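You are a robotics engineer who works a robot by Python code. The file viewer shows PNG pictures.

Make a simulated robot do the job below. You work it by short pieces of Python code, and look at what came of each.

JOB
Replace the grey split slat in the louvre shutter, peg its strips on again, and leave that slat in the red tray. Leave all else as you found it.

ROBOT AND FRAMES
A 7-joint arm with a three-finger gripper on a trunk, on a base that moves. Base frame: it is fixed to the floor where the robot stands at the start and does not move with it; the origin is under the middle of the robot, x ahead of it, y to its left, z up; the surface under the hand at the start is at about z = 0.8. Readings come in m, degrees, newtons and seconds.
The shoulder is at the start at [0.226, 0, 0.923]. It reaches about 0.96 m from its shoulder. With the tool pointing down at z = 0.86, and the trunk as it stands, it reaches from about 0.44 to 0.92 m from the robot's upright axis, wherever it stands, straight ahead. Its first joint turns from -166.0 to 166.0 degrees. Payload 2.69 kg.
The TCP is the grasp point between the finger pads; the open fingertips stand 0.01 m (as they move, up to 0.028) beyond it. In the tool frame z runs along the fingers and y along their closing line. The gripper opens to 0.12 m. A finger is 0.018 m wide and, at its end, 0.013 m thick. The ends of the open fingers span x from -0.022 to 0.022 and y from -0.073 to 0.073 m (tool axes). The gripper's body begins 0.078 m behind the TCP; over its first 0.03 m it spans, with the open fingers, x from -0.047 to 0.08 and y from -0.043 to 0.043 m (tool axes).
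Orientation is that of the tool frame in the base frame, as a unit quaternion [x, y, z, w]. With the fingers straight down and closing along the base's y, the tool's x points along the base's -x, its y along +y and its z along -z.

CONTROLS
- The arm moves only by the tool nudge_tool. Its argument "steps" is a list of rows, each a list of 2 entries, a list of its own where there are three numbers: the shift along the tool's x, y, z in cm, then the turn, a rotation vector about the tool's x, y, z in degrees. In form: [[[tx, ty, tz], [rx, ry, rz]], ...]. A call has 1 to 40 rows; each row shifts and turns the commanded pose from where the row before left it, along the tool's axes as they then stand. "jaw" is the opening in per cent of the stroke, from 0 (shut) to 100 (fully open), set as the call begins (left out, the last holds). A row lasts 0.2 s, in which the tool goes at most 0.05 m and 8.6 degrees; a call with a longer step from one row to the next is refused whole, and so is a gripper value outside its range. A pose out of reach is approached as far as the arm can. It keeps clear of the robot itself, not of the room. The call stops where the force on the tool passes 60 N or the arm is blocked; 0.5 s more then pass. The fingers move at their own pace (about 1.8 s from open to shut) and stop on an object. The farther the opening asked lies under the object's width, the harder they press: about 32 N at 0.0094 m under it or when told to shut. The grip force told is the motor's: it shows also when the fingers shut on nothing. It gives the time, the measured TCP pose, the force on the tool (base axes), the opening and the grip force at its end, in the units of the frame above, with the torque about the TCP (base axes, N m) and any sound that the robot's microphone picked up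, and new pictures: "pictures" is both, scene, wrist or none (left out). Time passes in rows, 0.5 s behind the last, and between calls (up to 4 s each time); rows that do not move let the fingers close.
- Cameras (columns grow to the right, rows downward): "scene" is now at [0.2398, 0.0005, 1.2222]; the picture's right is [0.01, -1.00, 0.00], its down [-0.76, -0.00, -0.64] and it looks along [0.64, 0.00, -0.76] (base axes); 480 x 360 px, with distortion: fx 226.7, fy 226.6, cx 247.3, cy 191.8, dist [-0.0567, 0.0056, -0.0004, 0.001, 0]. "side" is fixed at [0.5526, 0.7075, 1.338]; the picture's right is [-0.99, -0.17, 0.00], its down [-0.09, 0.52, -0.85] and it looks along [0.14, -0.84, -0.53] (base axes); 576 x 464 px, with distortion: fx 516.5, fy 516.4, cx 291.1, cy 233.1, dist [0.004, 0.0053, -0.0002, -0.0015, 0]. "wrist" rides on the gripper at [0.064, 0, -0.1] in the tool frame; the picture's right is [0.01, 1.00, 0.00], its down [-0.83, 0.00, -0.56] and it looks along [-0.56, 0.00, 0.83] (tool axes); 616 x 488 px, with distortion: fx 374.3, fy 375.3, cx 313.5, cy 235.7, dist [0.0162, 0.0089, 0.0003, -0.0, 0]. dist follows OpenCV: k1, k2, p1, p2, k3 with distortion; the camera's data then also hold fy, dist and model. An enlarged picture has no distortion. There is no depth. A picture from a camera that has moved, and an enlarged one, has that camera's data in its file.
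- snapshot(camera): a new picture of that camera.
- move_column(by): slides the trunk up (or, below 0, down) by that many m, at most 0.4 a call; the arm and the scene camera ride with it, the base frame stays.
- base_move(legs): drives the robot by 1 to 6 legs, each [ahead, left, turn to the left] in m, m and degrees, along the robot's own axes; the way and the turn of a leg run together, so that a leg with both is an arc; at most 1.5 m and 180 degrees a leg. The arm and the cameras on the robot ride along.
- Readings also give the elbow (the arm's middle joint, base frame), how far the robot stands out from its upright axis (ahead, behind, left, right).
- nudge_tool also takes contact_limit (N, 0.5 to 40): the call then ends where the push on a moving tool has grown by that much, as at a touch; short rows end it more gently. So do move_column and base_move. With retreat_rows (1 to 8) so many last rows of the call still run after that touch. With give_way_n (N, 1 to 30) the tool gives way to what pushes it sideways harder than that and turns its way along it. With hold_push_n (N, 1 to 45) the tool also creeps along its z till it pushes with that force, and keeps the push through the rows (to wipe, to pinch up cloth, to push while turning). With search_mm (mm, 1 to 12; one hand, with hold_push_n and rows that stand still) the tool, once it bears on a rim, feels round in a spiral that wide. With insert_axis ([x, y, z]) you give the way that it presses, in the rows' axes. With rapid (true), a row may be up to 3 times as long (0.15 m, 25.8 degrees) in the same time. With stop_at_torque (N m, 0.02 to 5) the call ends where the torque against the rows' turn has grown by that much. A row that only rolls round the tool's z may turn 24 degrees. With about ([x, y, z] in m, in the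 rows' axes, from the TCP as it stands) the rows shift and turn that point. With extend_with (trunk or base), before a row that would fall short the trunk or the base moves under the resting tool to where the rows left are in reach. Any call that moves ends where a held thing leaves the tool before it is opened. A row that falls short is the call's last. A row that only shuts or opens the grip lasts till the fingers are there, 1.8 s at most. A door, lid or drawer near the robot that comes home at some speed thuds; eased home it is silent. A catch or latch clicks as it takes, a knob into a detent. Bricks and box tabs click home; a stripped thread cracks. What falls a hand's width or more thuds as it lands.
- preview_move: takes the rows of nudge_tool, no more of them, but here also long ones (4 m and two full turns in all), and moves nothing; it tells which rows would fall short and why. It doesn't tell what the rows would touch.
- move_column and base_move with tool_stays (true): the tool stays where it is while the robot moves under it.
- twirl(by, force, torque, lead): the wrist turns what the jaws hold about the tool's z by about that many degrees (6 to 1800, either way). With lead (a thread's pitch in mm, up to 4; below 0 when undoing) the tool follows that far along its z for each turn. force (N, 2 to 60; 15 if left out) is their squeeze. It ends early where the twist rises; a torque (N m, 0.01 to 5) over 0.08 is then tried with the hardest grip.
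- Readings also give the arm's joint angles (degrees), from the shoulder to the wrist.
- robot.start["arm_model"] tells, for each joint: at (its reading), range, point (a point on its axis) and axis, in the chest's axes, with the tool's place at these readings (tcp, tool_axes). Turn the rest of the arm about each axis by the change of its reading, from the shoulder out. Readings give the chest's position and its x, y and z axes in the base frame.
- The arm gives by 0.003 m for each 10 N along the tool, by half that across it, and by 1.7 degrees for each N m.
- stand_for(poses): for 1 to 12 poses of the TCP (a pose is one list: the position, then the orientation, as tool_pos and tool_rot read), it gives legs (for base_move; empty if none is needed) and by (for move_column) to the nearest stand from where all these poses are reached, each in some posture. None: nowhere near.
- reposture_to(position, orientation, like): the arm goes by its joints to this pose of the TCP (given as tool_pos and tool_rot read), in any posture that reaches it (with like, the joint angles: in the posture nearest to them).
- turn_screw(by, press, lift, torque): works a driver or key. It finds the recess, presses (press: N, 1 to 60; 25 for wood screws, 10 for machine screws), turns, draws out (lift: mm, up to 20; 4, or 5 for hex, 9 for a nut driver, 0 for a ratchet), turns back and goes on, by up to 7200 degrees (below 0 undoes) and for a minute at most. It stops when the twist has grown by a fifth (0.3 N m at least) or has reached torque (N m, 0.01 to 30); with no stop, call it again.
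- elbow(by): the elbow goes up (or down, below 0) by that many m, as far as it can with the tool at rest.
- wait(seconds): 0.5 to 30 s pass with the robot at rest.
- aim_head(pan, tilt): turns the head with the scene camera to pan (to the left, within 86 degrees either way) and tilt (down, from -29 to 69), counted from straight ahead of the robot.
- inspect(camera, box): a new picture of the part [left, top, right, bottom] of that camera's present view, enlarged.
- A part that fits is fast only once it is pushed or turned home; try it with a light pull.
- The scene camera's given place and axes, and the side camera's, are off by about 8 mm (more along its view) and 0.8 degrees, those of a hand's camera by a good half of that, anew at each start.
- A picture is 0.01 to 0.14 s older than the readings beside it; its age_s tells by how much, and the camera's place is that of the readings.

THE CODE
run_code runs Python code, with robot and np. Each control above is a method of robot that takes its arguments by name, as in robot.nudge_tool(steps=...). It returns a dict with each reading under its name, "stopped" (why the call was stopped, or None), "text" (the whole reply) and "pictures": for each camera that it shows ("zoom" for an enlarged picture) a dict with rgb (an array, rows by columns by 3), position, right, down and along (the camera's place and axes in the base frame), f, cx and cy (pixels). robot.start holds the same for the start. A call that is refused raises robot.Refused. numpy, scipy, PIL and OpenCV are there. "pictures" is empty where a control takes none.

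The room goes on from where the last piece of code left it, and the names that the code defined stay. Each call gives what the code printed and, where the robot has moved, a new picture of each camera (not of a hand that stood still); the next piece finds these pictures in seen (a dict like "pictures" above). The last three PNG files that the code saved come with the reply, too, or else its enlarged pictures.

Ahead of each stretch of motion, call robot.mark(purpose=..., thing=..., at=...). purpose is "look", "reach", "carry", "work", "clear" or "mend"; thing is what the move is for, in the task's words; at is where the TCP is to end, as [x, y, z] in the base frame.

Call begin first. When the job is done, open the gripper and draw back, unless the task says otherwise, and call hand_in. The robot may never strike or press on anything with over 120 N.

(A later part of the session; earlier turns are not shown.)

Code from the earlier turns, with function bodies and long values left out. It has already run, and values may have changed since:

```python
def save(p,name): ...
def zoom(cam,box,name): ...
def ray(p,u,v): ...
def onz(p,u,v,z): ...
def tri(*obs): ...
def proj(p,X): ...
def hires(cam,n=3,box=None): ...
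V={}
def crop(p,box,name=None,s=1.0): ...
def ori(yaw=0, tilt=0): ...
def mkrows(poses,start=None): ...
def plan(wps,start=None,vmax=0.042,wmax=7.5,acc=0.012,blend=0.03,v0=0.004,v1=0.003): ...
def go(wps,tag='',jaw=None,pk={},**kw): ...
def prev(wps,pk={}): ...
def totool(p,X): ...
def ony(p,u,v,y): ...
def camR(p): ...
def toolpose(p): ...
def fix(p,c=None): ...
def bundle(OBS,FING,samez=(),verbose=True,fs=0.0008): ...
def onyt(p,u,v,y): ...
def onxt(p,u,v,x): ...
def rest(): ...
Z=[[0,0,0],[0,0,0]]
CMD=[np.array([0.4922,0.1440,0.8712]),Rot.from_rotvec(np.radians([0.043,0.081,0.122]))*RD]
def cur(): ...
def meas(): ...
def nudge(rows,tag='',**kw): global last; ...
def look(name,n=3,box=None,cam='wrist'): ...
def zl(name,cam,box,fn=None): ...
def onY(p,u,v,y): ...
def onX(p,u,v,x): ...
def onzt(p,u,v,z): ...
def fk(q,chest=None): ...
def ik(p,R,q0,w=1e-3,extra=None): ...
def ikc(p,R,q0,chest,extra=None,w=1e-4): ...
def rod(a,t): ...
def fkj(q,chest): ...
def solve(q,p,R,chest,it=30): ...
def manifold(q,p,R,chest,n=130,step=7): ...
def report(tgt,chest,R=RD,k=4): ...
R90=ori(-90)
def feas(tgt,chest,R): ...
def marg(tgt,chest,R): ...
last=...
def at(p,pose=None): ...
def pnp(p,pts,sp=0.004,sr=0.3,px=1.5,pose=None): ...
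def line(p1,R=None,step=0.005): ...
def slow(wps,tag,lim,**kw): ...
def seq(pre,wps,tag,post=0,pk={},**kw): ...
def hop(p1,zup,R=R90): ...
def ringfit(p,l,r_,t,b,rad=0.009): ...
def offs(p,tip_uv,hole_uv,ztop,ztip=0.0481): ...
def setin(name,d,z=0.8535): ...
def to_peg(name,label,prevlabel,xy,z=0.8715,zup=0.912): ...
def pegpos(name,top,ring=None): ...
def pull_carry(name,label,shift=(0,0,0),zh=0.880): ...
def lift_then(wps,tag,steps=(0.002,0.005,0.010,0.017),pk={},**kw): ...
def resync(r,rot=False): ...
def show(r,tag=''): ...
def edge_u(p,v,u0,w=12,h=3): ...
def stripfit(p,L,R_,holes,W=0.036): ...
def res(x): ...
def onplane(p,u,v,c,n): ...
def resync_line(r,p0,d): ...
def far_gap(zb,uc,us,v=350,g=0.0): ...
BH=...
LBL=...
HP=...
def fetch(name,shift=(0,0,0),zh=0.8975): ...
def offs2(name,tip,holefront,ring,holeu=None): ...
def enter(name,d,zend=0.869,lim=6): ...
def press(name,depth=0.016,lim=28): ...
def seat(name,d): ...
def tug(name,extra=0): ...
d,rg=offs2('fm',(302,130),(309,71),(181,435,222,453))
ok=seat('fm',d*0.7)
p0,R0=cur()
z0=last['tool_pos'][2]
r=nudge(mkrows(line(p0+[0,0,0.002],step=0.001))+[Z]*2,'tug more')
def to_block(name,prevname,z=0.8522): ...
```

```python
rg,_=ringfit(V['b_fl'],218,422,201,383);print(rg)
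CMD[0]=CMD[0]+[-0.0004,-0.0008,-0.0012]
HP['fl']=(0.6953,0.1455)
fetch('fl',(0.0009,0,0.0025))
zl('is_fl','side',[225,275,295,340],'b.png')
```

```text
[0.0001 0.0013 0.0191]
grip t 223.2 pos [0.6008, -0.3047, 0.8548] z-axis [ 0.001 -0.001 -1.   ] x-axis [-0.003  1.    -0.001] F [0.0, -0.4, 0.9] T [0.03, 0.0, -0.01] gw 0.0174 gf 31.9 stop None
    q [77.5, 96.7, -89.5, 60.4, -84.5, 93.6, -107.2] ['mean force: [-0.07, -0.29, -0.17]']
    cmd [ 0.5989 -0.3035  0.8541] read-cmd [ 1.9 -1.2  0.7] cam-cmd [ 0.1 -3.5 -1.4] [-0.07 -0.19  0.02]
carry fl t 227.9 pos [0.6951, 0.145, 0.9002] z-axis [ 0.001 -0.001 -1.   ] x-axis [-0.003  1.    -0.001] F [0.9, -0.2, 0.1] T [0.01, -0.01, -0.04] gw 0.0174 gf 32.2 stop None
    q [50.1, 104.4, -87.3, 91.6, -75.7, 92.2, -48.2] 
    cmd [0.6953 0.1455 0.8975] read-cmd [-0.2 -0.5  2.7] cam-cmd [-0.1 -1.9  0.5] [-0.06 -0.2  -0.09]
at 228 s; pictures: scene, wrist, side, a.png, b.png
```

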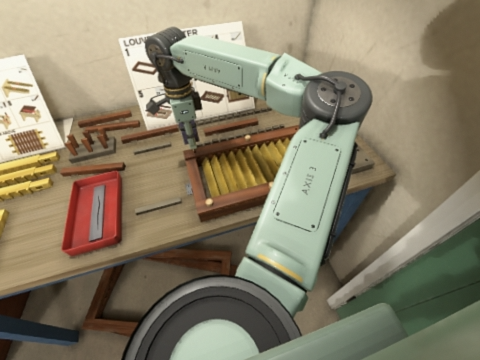

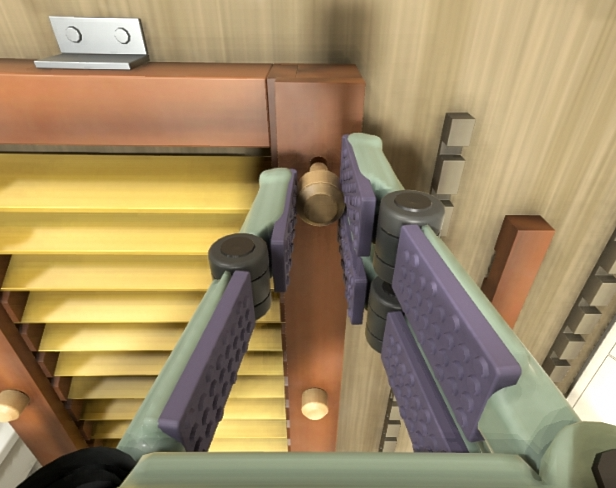

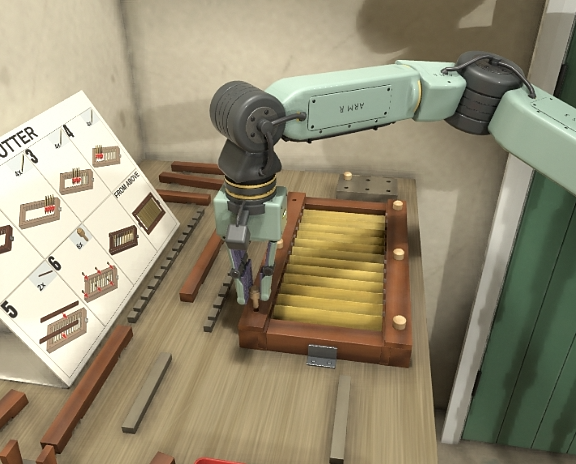

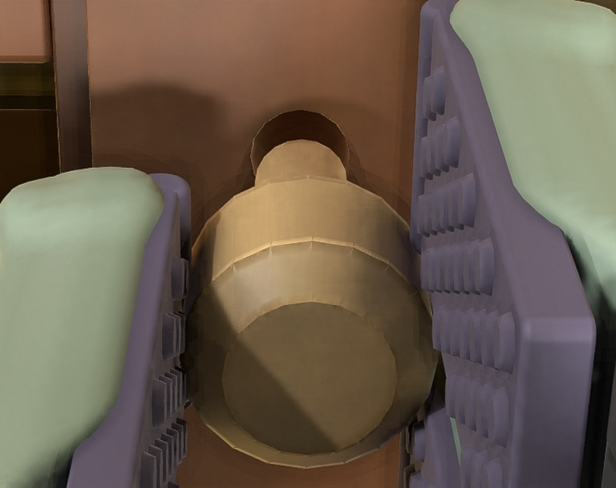

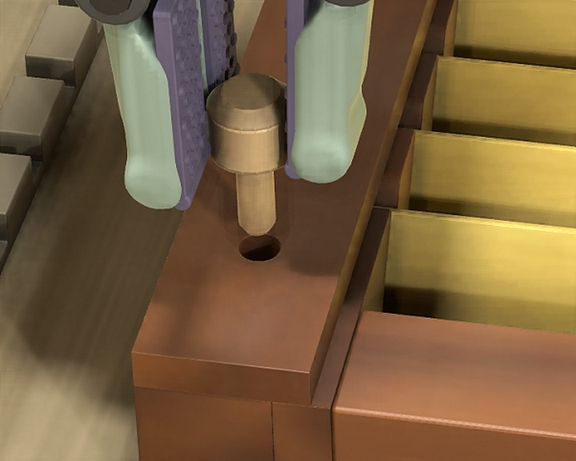

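```python
def tug(name,extra=0):
    p0,R0=cur();zr=last['tool_pos'][2];zt=p0[2]+last['force'][2]/2500+0.0038
    robot.mark(purpose='work',thing=LBL[name]+': try it with a light pull',at=[p0[0],p0[1],zr])
    poses=plan([([p0[0],p0[1],zt],R0)],vmax=0.005,acc=0.003,v0=0.004,v1=0.001)
    r=nudge(mkrows(poses)+[Z]*2,'tug '+name)
    print('   z moved',r['tool_pos'][2]-zr);return r
d,rg=offs2('fl',(301,139),(300,110),(183,438,238,468))
ok=seat('fl',d*0.75+[-0.0004,0,0]);print(ok)
zl('es_fl','side',[225,275,295,340],'a.png')
```

```text
ring [-0.0008  0.0005  0.0193] tip [-0.0007  0.0003  0.0483] hole [-0.0022  0.0004  0.0568] shift [ 0.0001 -0.0015 -0.    ] read-cmd [-0.0002 -0.0005  0.0027]
enter fl t 229.9 pos [0.6959, 0.1437, 0.8782] z-axis [ 0.003  0.    -1.   ] x-axis [-0.003  1.    -0.   ] F [-1.1, -0.2, 8.1] T [0.0, 0.05, -0.02] gw 0.0174 gf 31.9 stop None
    q [50.4, 102.8, -88.9, 92.6, -77.4, 90.5, -47.9] 
    cmd [0.695  0.1444 0.872 ] read-cmd [ 0.9 -0.7  6.2] cam-cmd [ 0.5 -2.9  5. ] [-0.1  -0.46  0.05]
press fl t 231.3 pos [0.6952, 0.1436, 0.8714] z-axis [ 0.006  0.    -1.   ] x-axis [-0.003  1.    -0.   ] F [-0.2, -1.5, 16.1] T [-0.02, 0.05, 0.02] gw 0.0174 gf 32.0 stop None
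    q [50.4, 102.3, -89.4, 92.9, -77.9, 89.8, -47.8] ['heard: snap']
    cmd [0.695  0.1444 0.862 ] read-cmd [ 0.2 -0.8  9.4] cam-cmd [ 1.1 -2.6  8.6] [-0.06 -0.38  0.08]
tug fl t 232.6 pos [0.6954, 0.1436, 0.8714] z-axis [ 0.001  0.001 -1.   ] x-axis [-0.003  1.     0.001] F [-0.7, -0.2, -5.1] T [0.04, -0.07, 0.02] gw 0.0174 gf 32.0 stop None
    q [50.5, 102.5, -89.3, 92.9, -77.6, 90.0, -47.9] ['mean force: [-0.64, 0.3, -4.88]']
    cmd [0.695  0.1444 0.8722] read-cmd [ 0.4 -0.8 -0.8] cam-cmd [ 0.5 -3.7 -0.5] [-0.06 -0.12  0.04]
   z moved 0.0
True
at 233 s; pictures: scene, wrist, side, a.png
```

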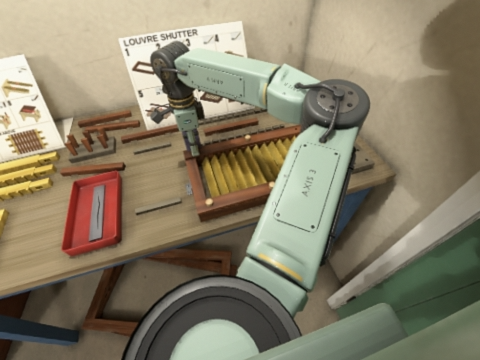

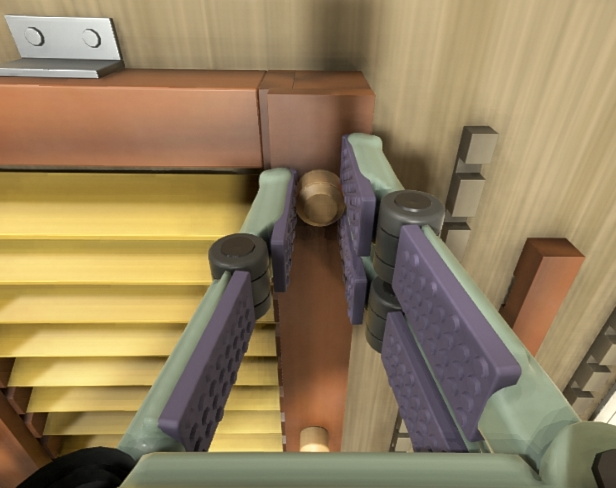

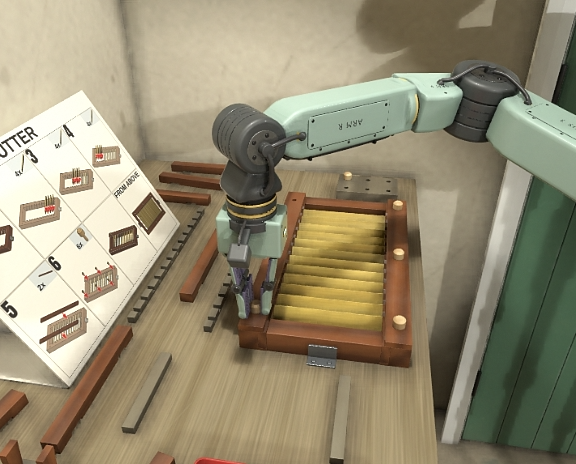

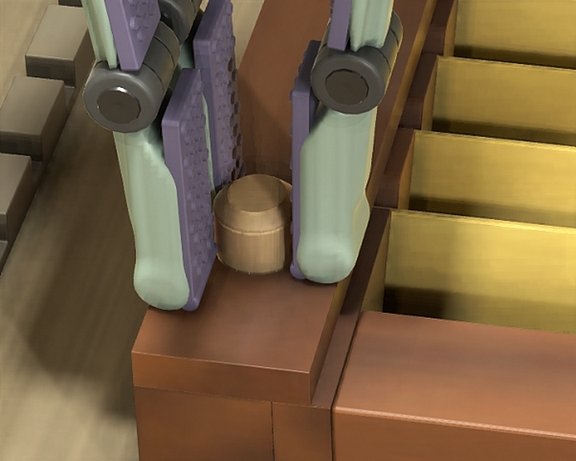

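```python
to_block('fr','fl',0.8545)
```

```text
open t 233.8 pos [0.6955, 0.1436, 0.8717] z-axis [ 0.001  0.001 -1.   ] x-axis [-0.003  1.     0.001] F [-0.2, 0.5, 0.8] T [0.03, 0.02, 0.01] gw 0.0311 gf 0.1 stop None
    q [50.4, 102.4, -89.3, 92.8, -77.6, 90.0, -47.9] ['mean force: [-0.12, 0.02, -0.1]']
    cmd [0.695  0.1444 0.8722] read-cmd [ 0.5 -0.8 -0.5] cam-cmd [ 0.6 -3.7 -0.1] [-0.06 -0.13  0.02]
to block fr t 237.9 pos [0.5986, -0.3495, 0.8549] z-axis [ 0.    -0.003 -1.   ] x-axis [-0.003  1.    -0.003] F [-0.8, 0.7, -0.1] T [0.02, 0.0, 0.02] gw 0.0311 gf 0.1 stop None
    q [72.7, 96.6, -90.8, 45.8, -84.7, 94.0, -117.1] 
    cmd [ 0.5985 -0.3474  0.8545] read-cmd [ 0.1 -2.1  0.4] cam-cmd [ 0.1 -4.2 -0.2] [-0.1  -0.12  0.03]
at 238 s; pictures: scene, wrist, side, a.png
```

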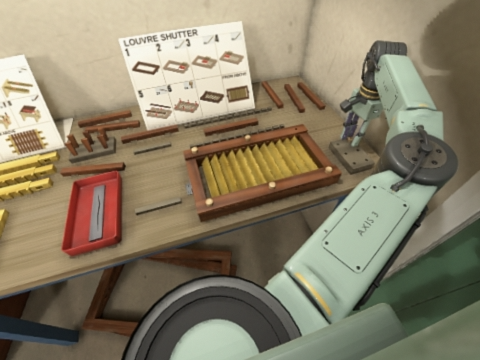

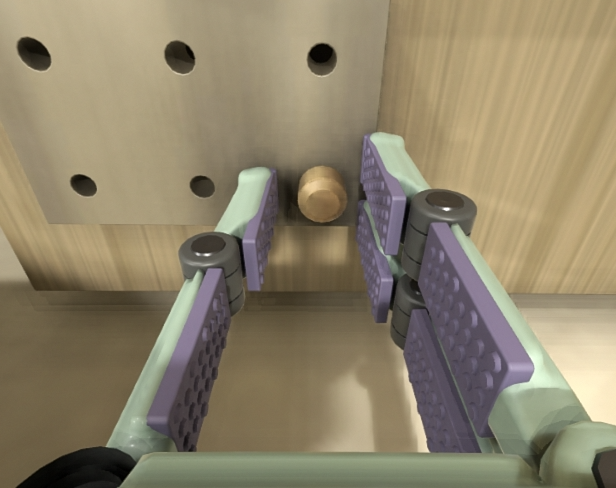

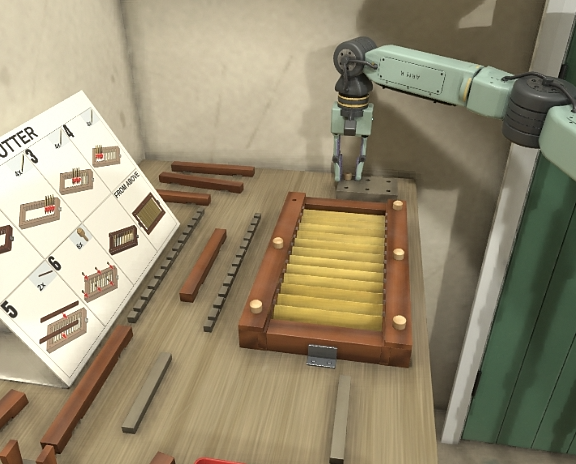

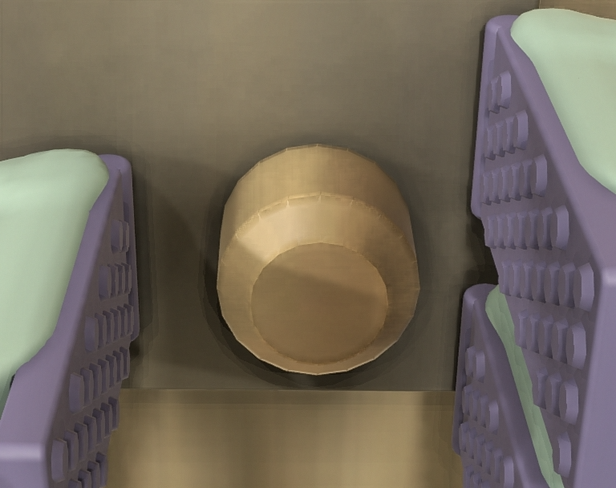

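```python
rg,_=ringfit(V['b_fr'],217,420,193,374);print(rg)
CMD[0]=CMD[0]+[0,-0.0005,-0.001]
HP['fr']=(0.6953,-0.1958)
fetch('fr',(0.0008,0,0.0003))
zl('is_fr','side',[265,165,325,215],'b.png')
```

```text
[0.0003 0.0012 0.0203]
grip t 239.5 pos [0.6001, -0.3495, 0.8557] z-axis [-0.004 -0.001 -1.   ] x-axis [-0.     1.    -0.001] F [-1.9, -0.3, 0.2] T [0.0, 0.1, 0.0] gw 0.0172 gf 32.1 stop None
    q [72.3, 96.6, -90.9, 45.3, -84.8, 94.1, -117.2] ['mean force: [-2.09, -0.02, -0.11]']
    cmd [ 0.5993 -0.3479  0.8538] read-cmd [ 0.8 -1.6  1.9] cam-cmd [ 0.3 -3.   0.7] [-0.1   0.02  0.  ]
carry fr t 242.7 pos [0.695, -0.1944, 0.9006] z-axis [ 0.003  0.    -1.   ] x-axis [-0.004  1.    -0.   ] F [0.3, -1.1, 0.6] T [0.01, -0.01, -0.02] gw 0.0172 gf 31.7 stop None
    q [63.6, 100.7, -88.8, 57.4, -81.6, 96.7, -95.9] 
    cmd [ 0.6953 -0.1958  0.8975] read-cmd [-0.3  1.4  3.1] cam-cmd [ 0.  -2.7  2.7] [ 0.06 -0.21  0.04]
at 243 s; pictures: scene, wrist, side, a.png, b.png
```

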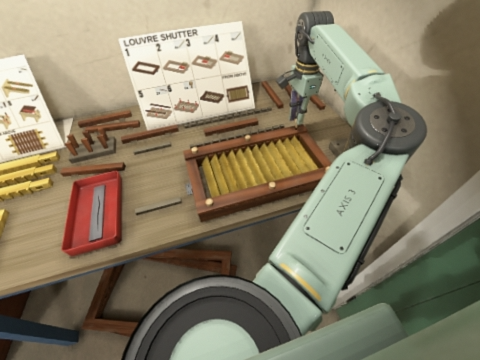

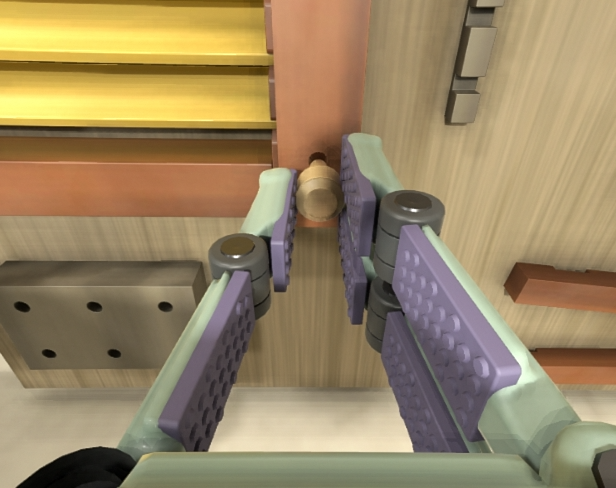

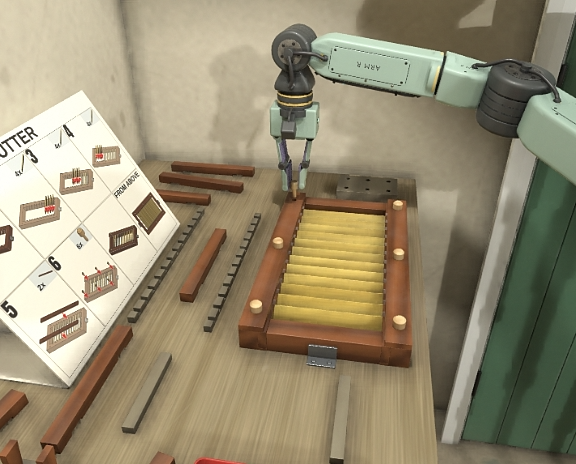

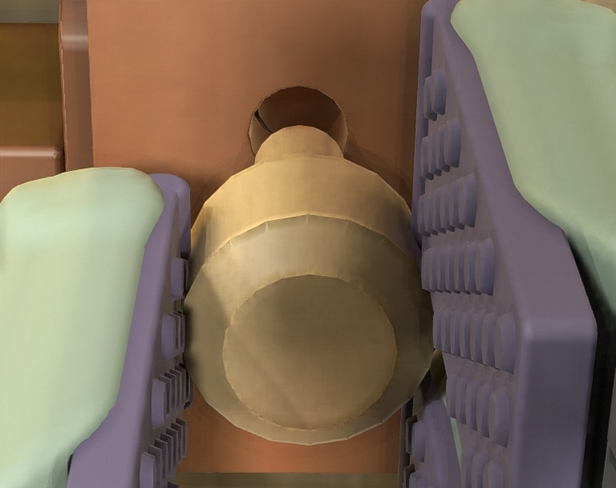

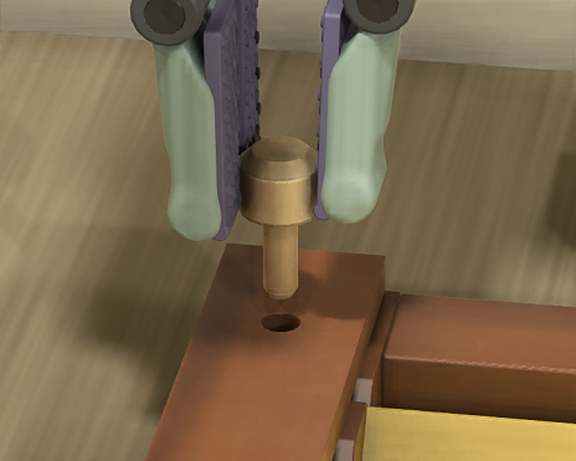

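```python
d,rg=offs2('fr',(299,125),(298,87),(184,435,214,444))
ok=seat('fr',d*0.6+[0.0003,0.0002,0]);print(ok)
zl('es_fr','side',[265,165,325,215],'a.png')
```

```text
ring [-0.0002  0.0005  0.0217] tip [-0.0004  0.0002  0.0507] hole [-0.0002  0.0002  0.0571] shift [0.     0.0002 0.    ] read-cmd [-0.0003  0.0014  0.0031]
enter fr t 244.7 pos [0.6948, -0.1958, 0.8803] z-axis [ 0.001 -0.004 -1.   ] x-axis [-0.004  1.    -0.004] F [-1.4, -1.3, 7.3] T [0.03, 0.03, -0.03] gw 0.0172 gf 31.9 stop None
    q [64.0, 99.1, -89.7, 58.5, -82.5, 94.9, -95.4] 
    cmd [ 0.6956 -0.1955  0.872 ] read-cmd [-0.8 -0.3  8.3] cam-cmd [ 1.2 -4.2  7.5] [-0.24 -0.15 -0.  ]
press fr t 246.2 pos [0.6948, -0.1961, 0.8729] z-axis [ 0.006 -0.006 -1.   ] x-axis [ 0.     1.    -0.006] F [-0.9, -1.3, 13.9] T [0.0, -0.02, -0.01] gw 0.0172 gf 32.0 stop None
    q [64.2, 98.6, -89.9, 59.0, -82.9, 94.2, -95.2] ['heard: snap']
    cmd [ 0.6956 -0.1955  0.862 ] read-cmd [-0.8 -0.6 10.9] cam-cmd [-0.1 -3.6 11.4] [-0.32 -0.36 -0.03]
tug fr t 247.5 pos [0.695, -0.1963, 0.8729] z-axis [-0.001 -0.001 -1.   ] x-axis [-0.004  1.    -0.001] F [-0.4, -1.2, -3.5] T [-0.05, 0.01, -0.02] gw 0.0172 gf 31.9 stop None
    q [64.1, 98.7, -89.9, 58.7, -82.7, 94.5, -95.4] ['mean force: [-0.32, -0.94, -2.6]']
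    cmd [ 0.6956 -0.1955  0.8714] read-cmd [-0.6 -0.8  1.5] cam-cmd [ 0.2 -4.   0.3] [-0.12 -0.05  0.06]
   z moved 0.0
True
at 248 s; pictures: scene, wrist, side, a.png
```

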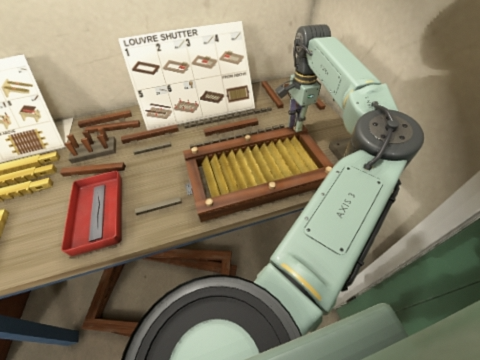

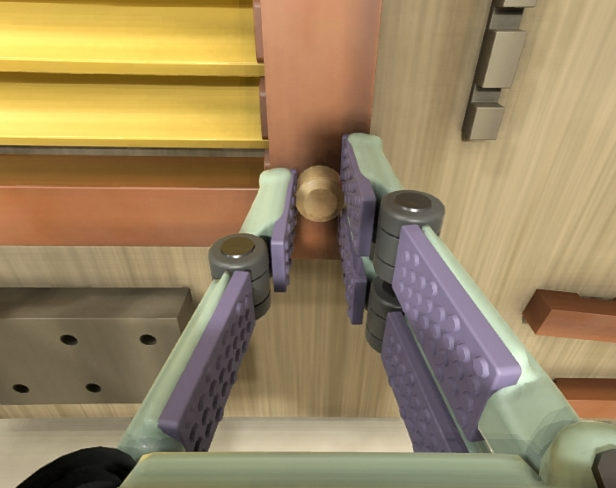

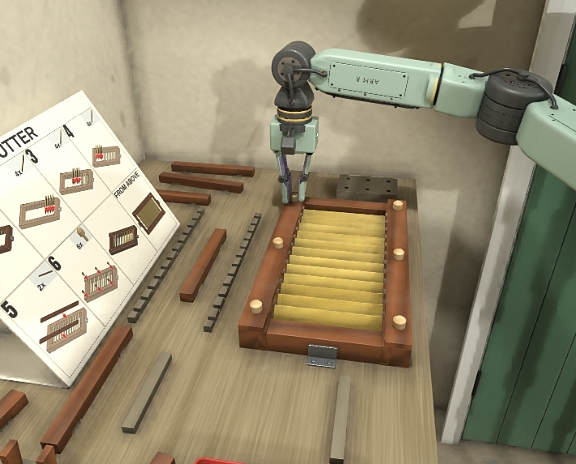

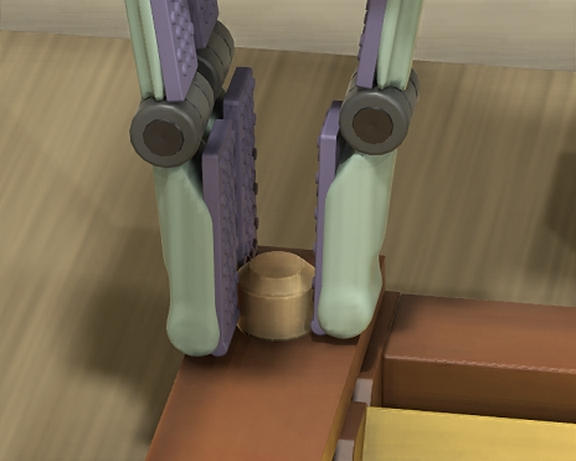

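```python
p0,R0=cur();end=[0.60,-0.10,1.0]
robot.mark(purpose='clear',thing='finished shutter',at=end)
nudge([Z],'open',jaw=26)
wps=[([p0[0],p0[1],0.94],R90,0.04),(end,R90)]
print(robot.preview_move(steps=mkrows(plan(wps)))['text'])
r=go(wps,'back',jaw=100,pk=dict(acc=0.008,vmax=0.035));print(r['elbow'])
V['sF']=hires('side',5,(100,150,450,464))
save(V['sF'],'a.png')
zl('cF','scene',[50,110,210,260],'b.png')
```

```text
open t 248.3 pos [0.6956, -0.1959, 0.8739] z-axis [-0.001 -0.001 -1.   ] x-axis [-0.004  1.    -0.001] F [-0.1, -0.4, -0.2] T [0.03, 0.01, 0.0] gw 0.031 gf 0.1 stop None
    q [64.0, 98.8, -89.9, 58.6, -82.6, 94.6, -95.5] ['mean force: [-0.03, -0.45, -0.84]']
    cmd [ 0.6956 -0.1955  0.8714] read-cmd [-0.  -0.4  2.5] cam-cmd [-0.  -3.5  1.7] [-0.09 -0.15  0.02]
every row is in reach
back t 250.8 pos [0.5986, -0.1018, 1.0027] z-axis [ 0.004 -0.001 -1.   ] x-axis [-0.003  1.    -0.001] F [-0.1, 0.4, 0.3] T [0.0, 0.01, 0.0] gw 0.1201 gf 0.1 stop None
    q [79.4, 109.5, -77.4, 88.4, -70.6, 102.2, -77.0] 
    cmd [ 0.6 -0.1  1. ] read-cmd [-1.4 -1.8  2.7] cam-cmd [-0.7 -3.3  0.5] [ 0.02 -0.29 -0.03]
[0.2482, -0.148, 1.151]
at 251 s; pictures: scene, wrist, side, a.png, b.png
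```

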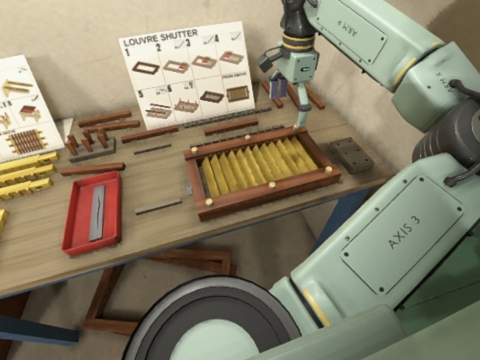

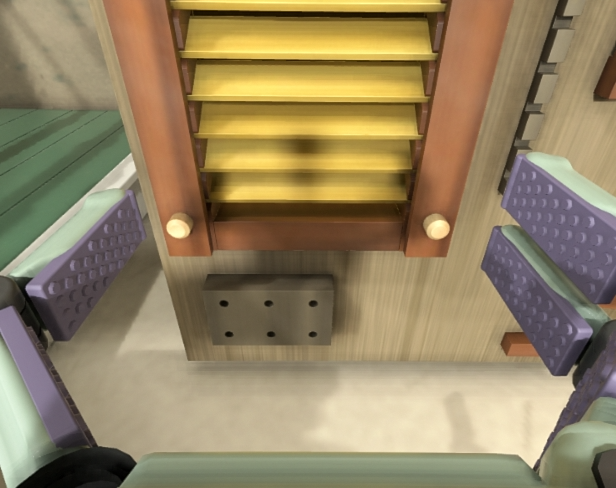

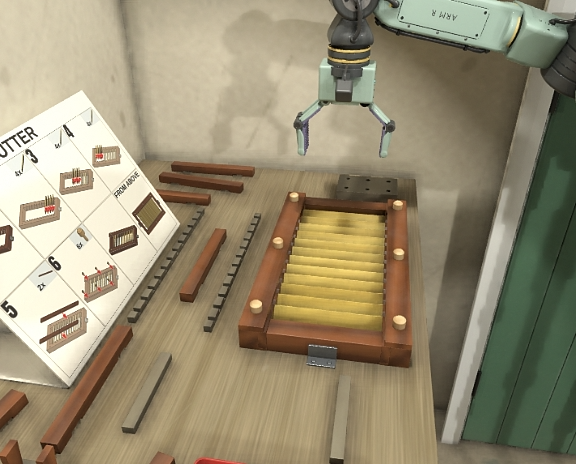

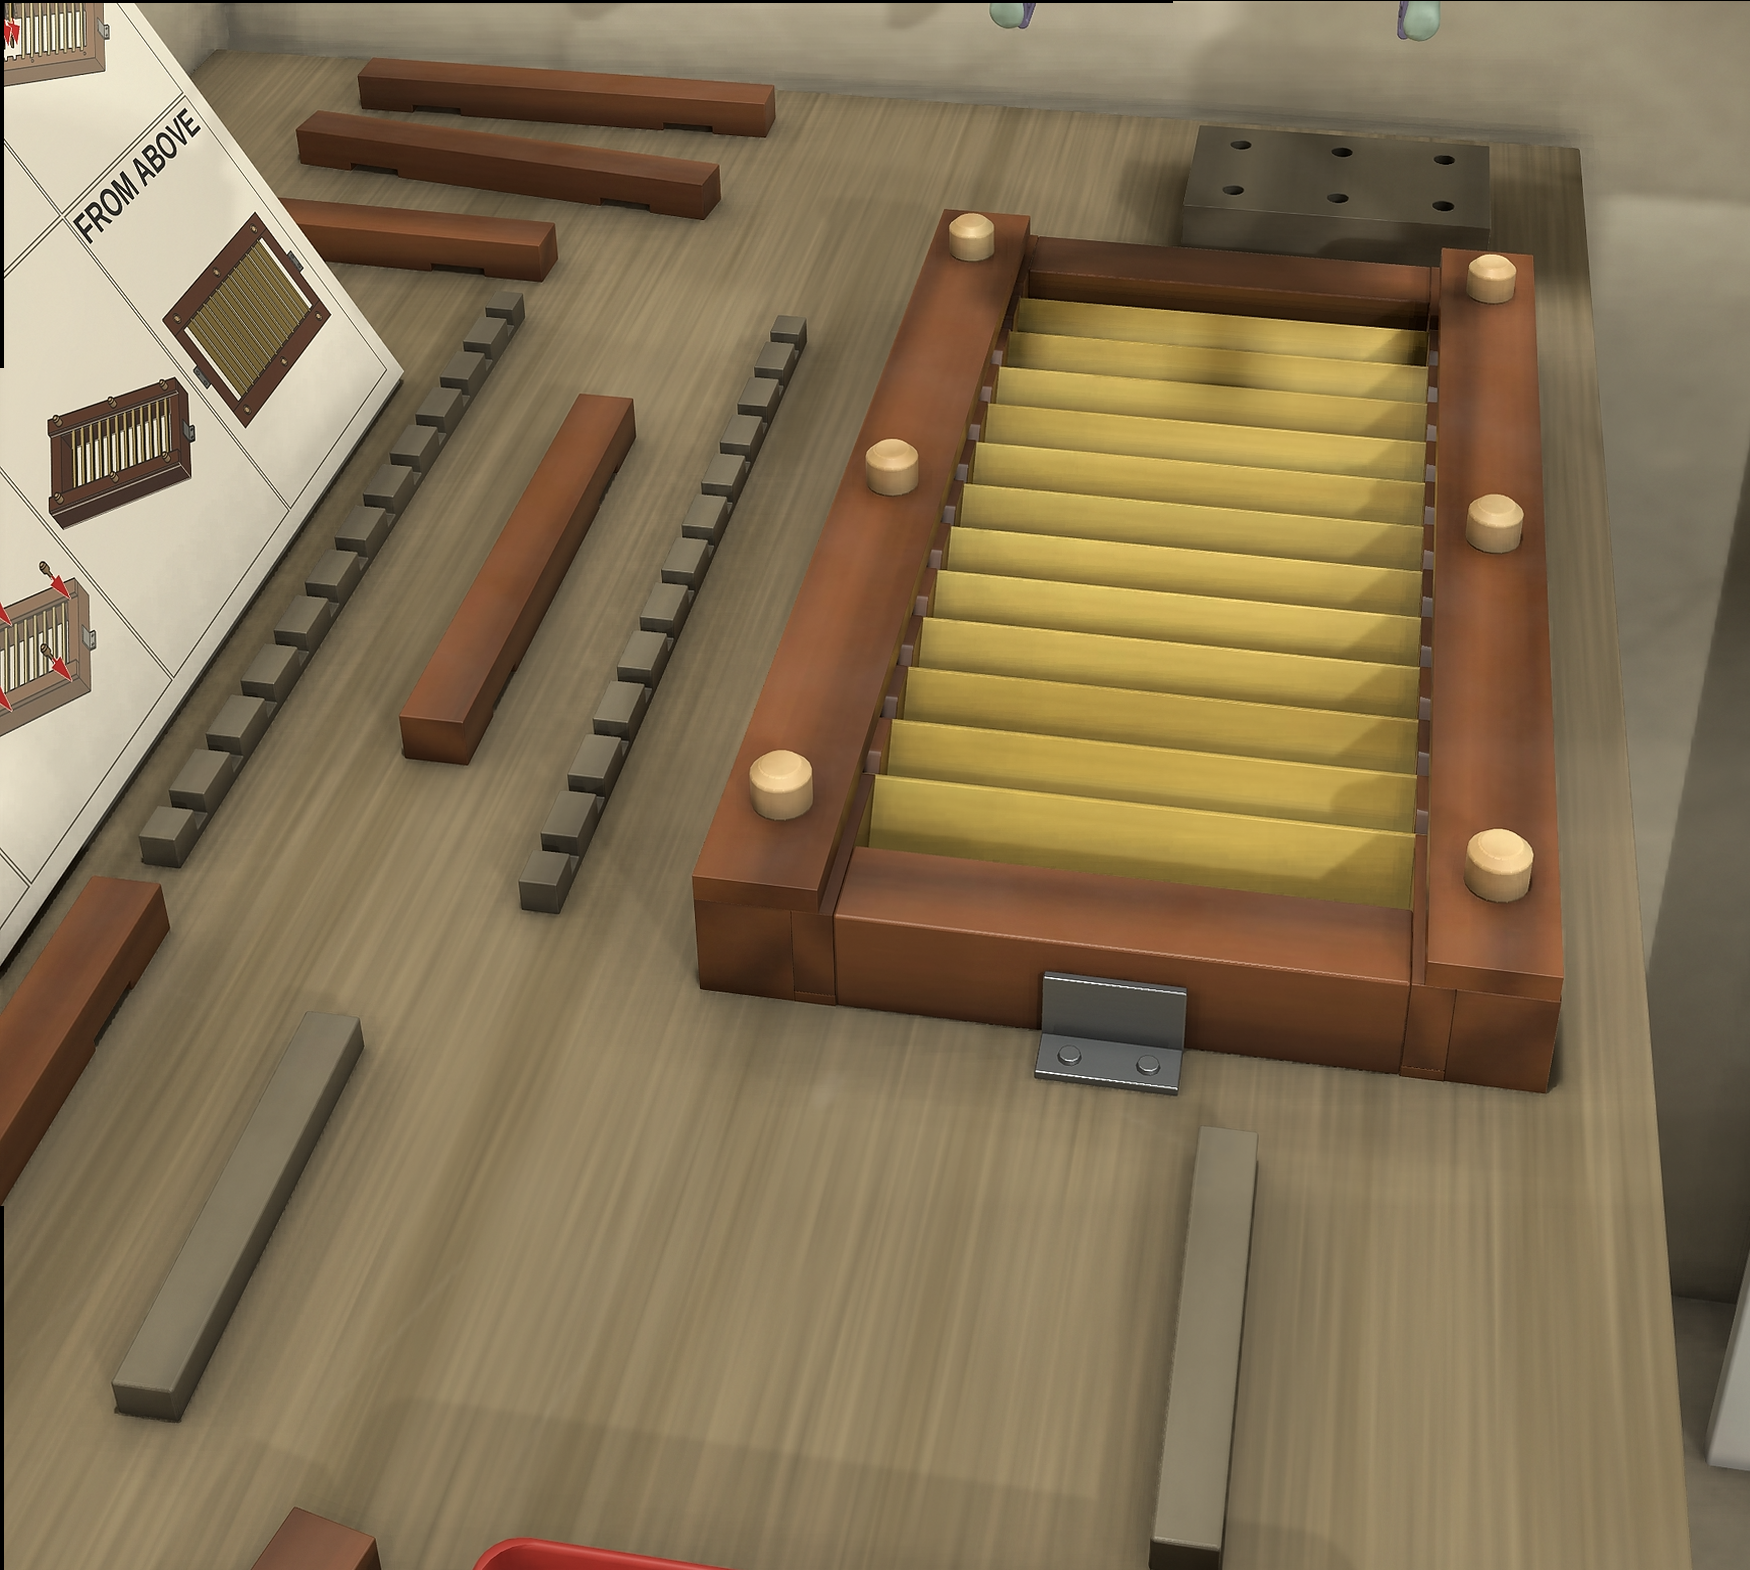

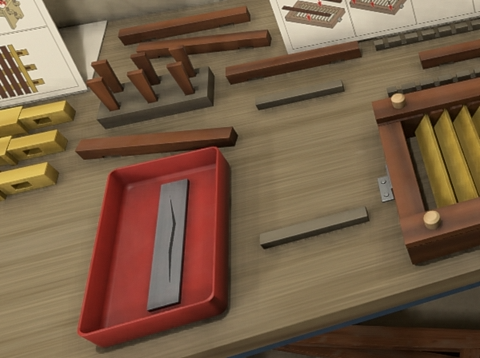

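Request:
hand_in()

```text
Handed in.
```

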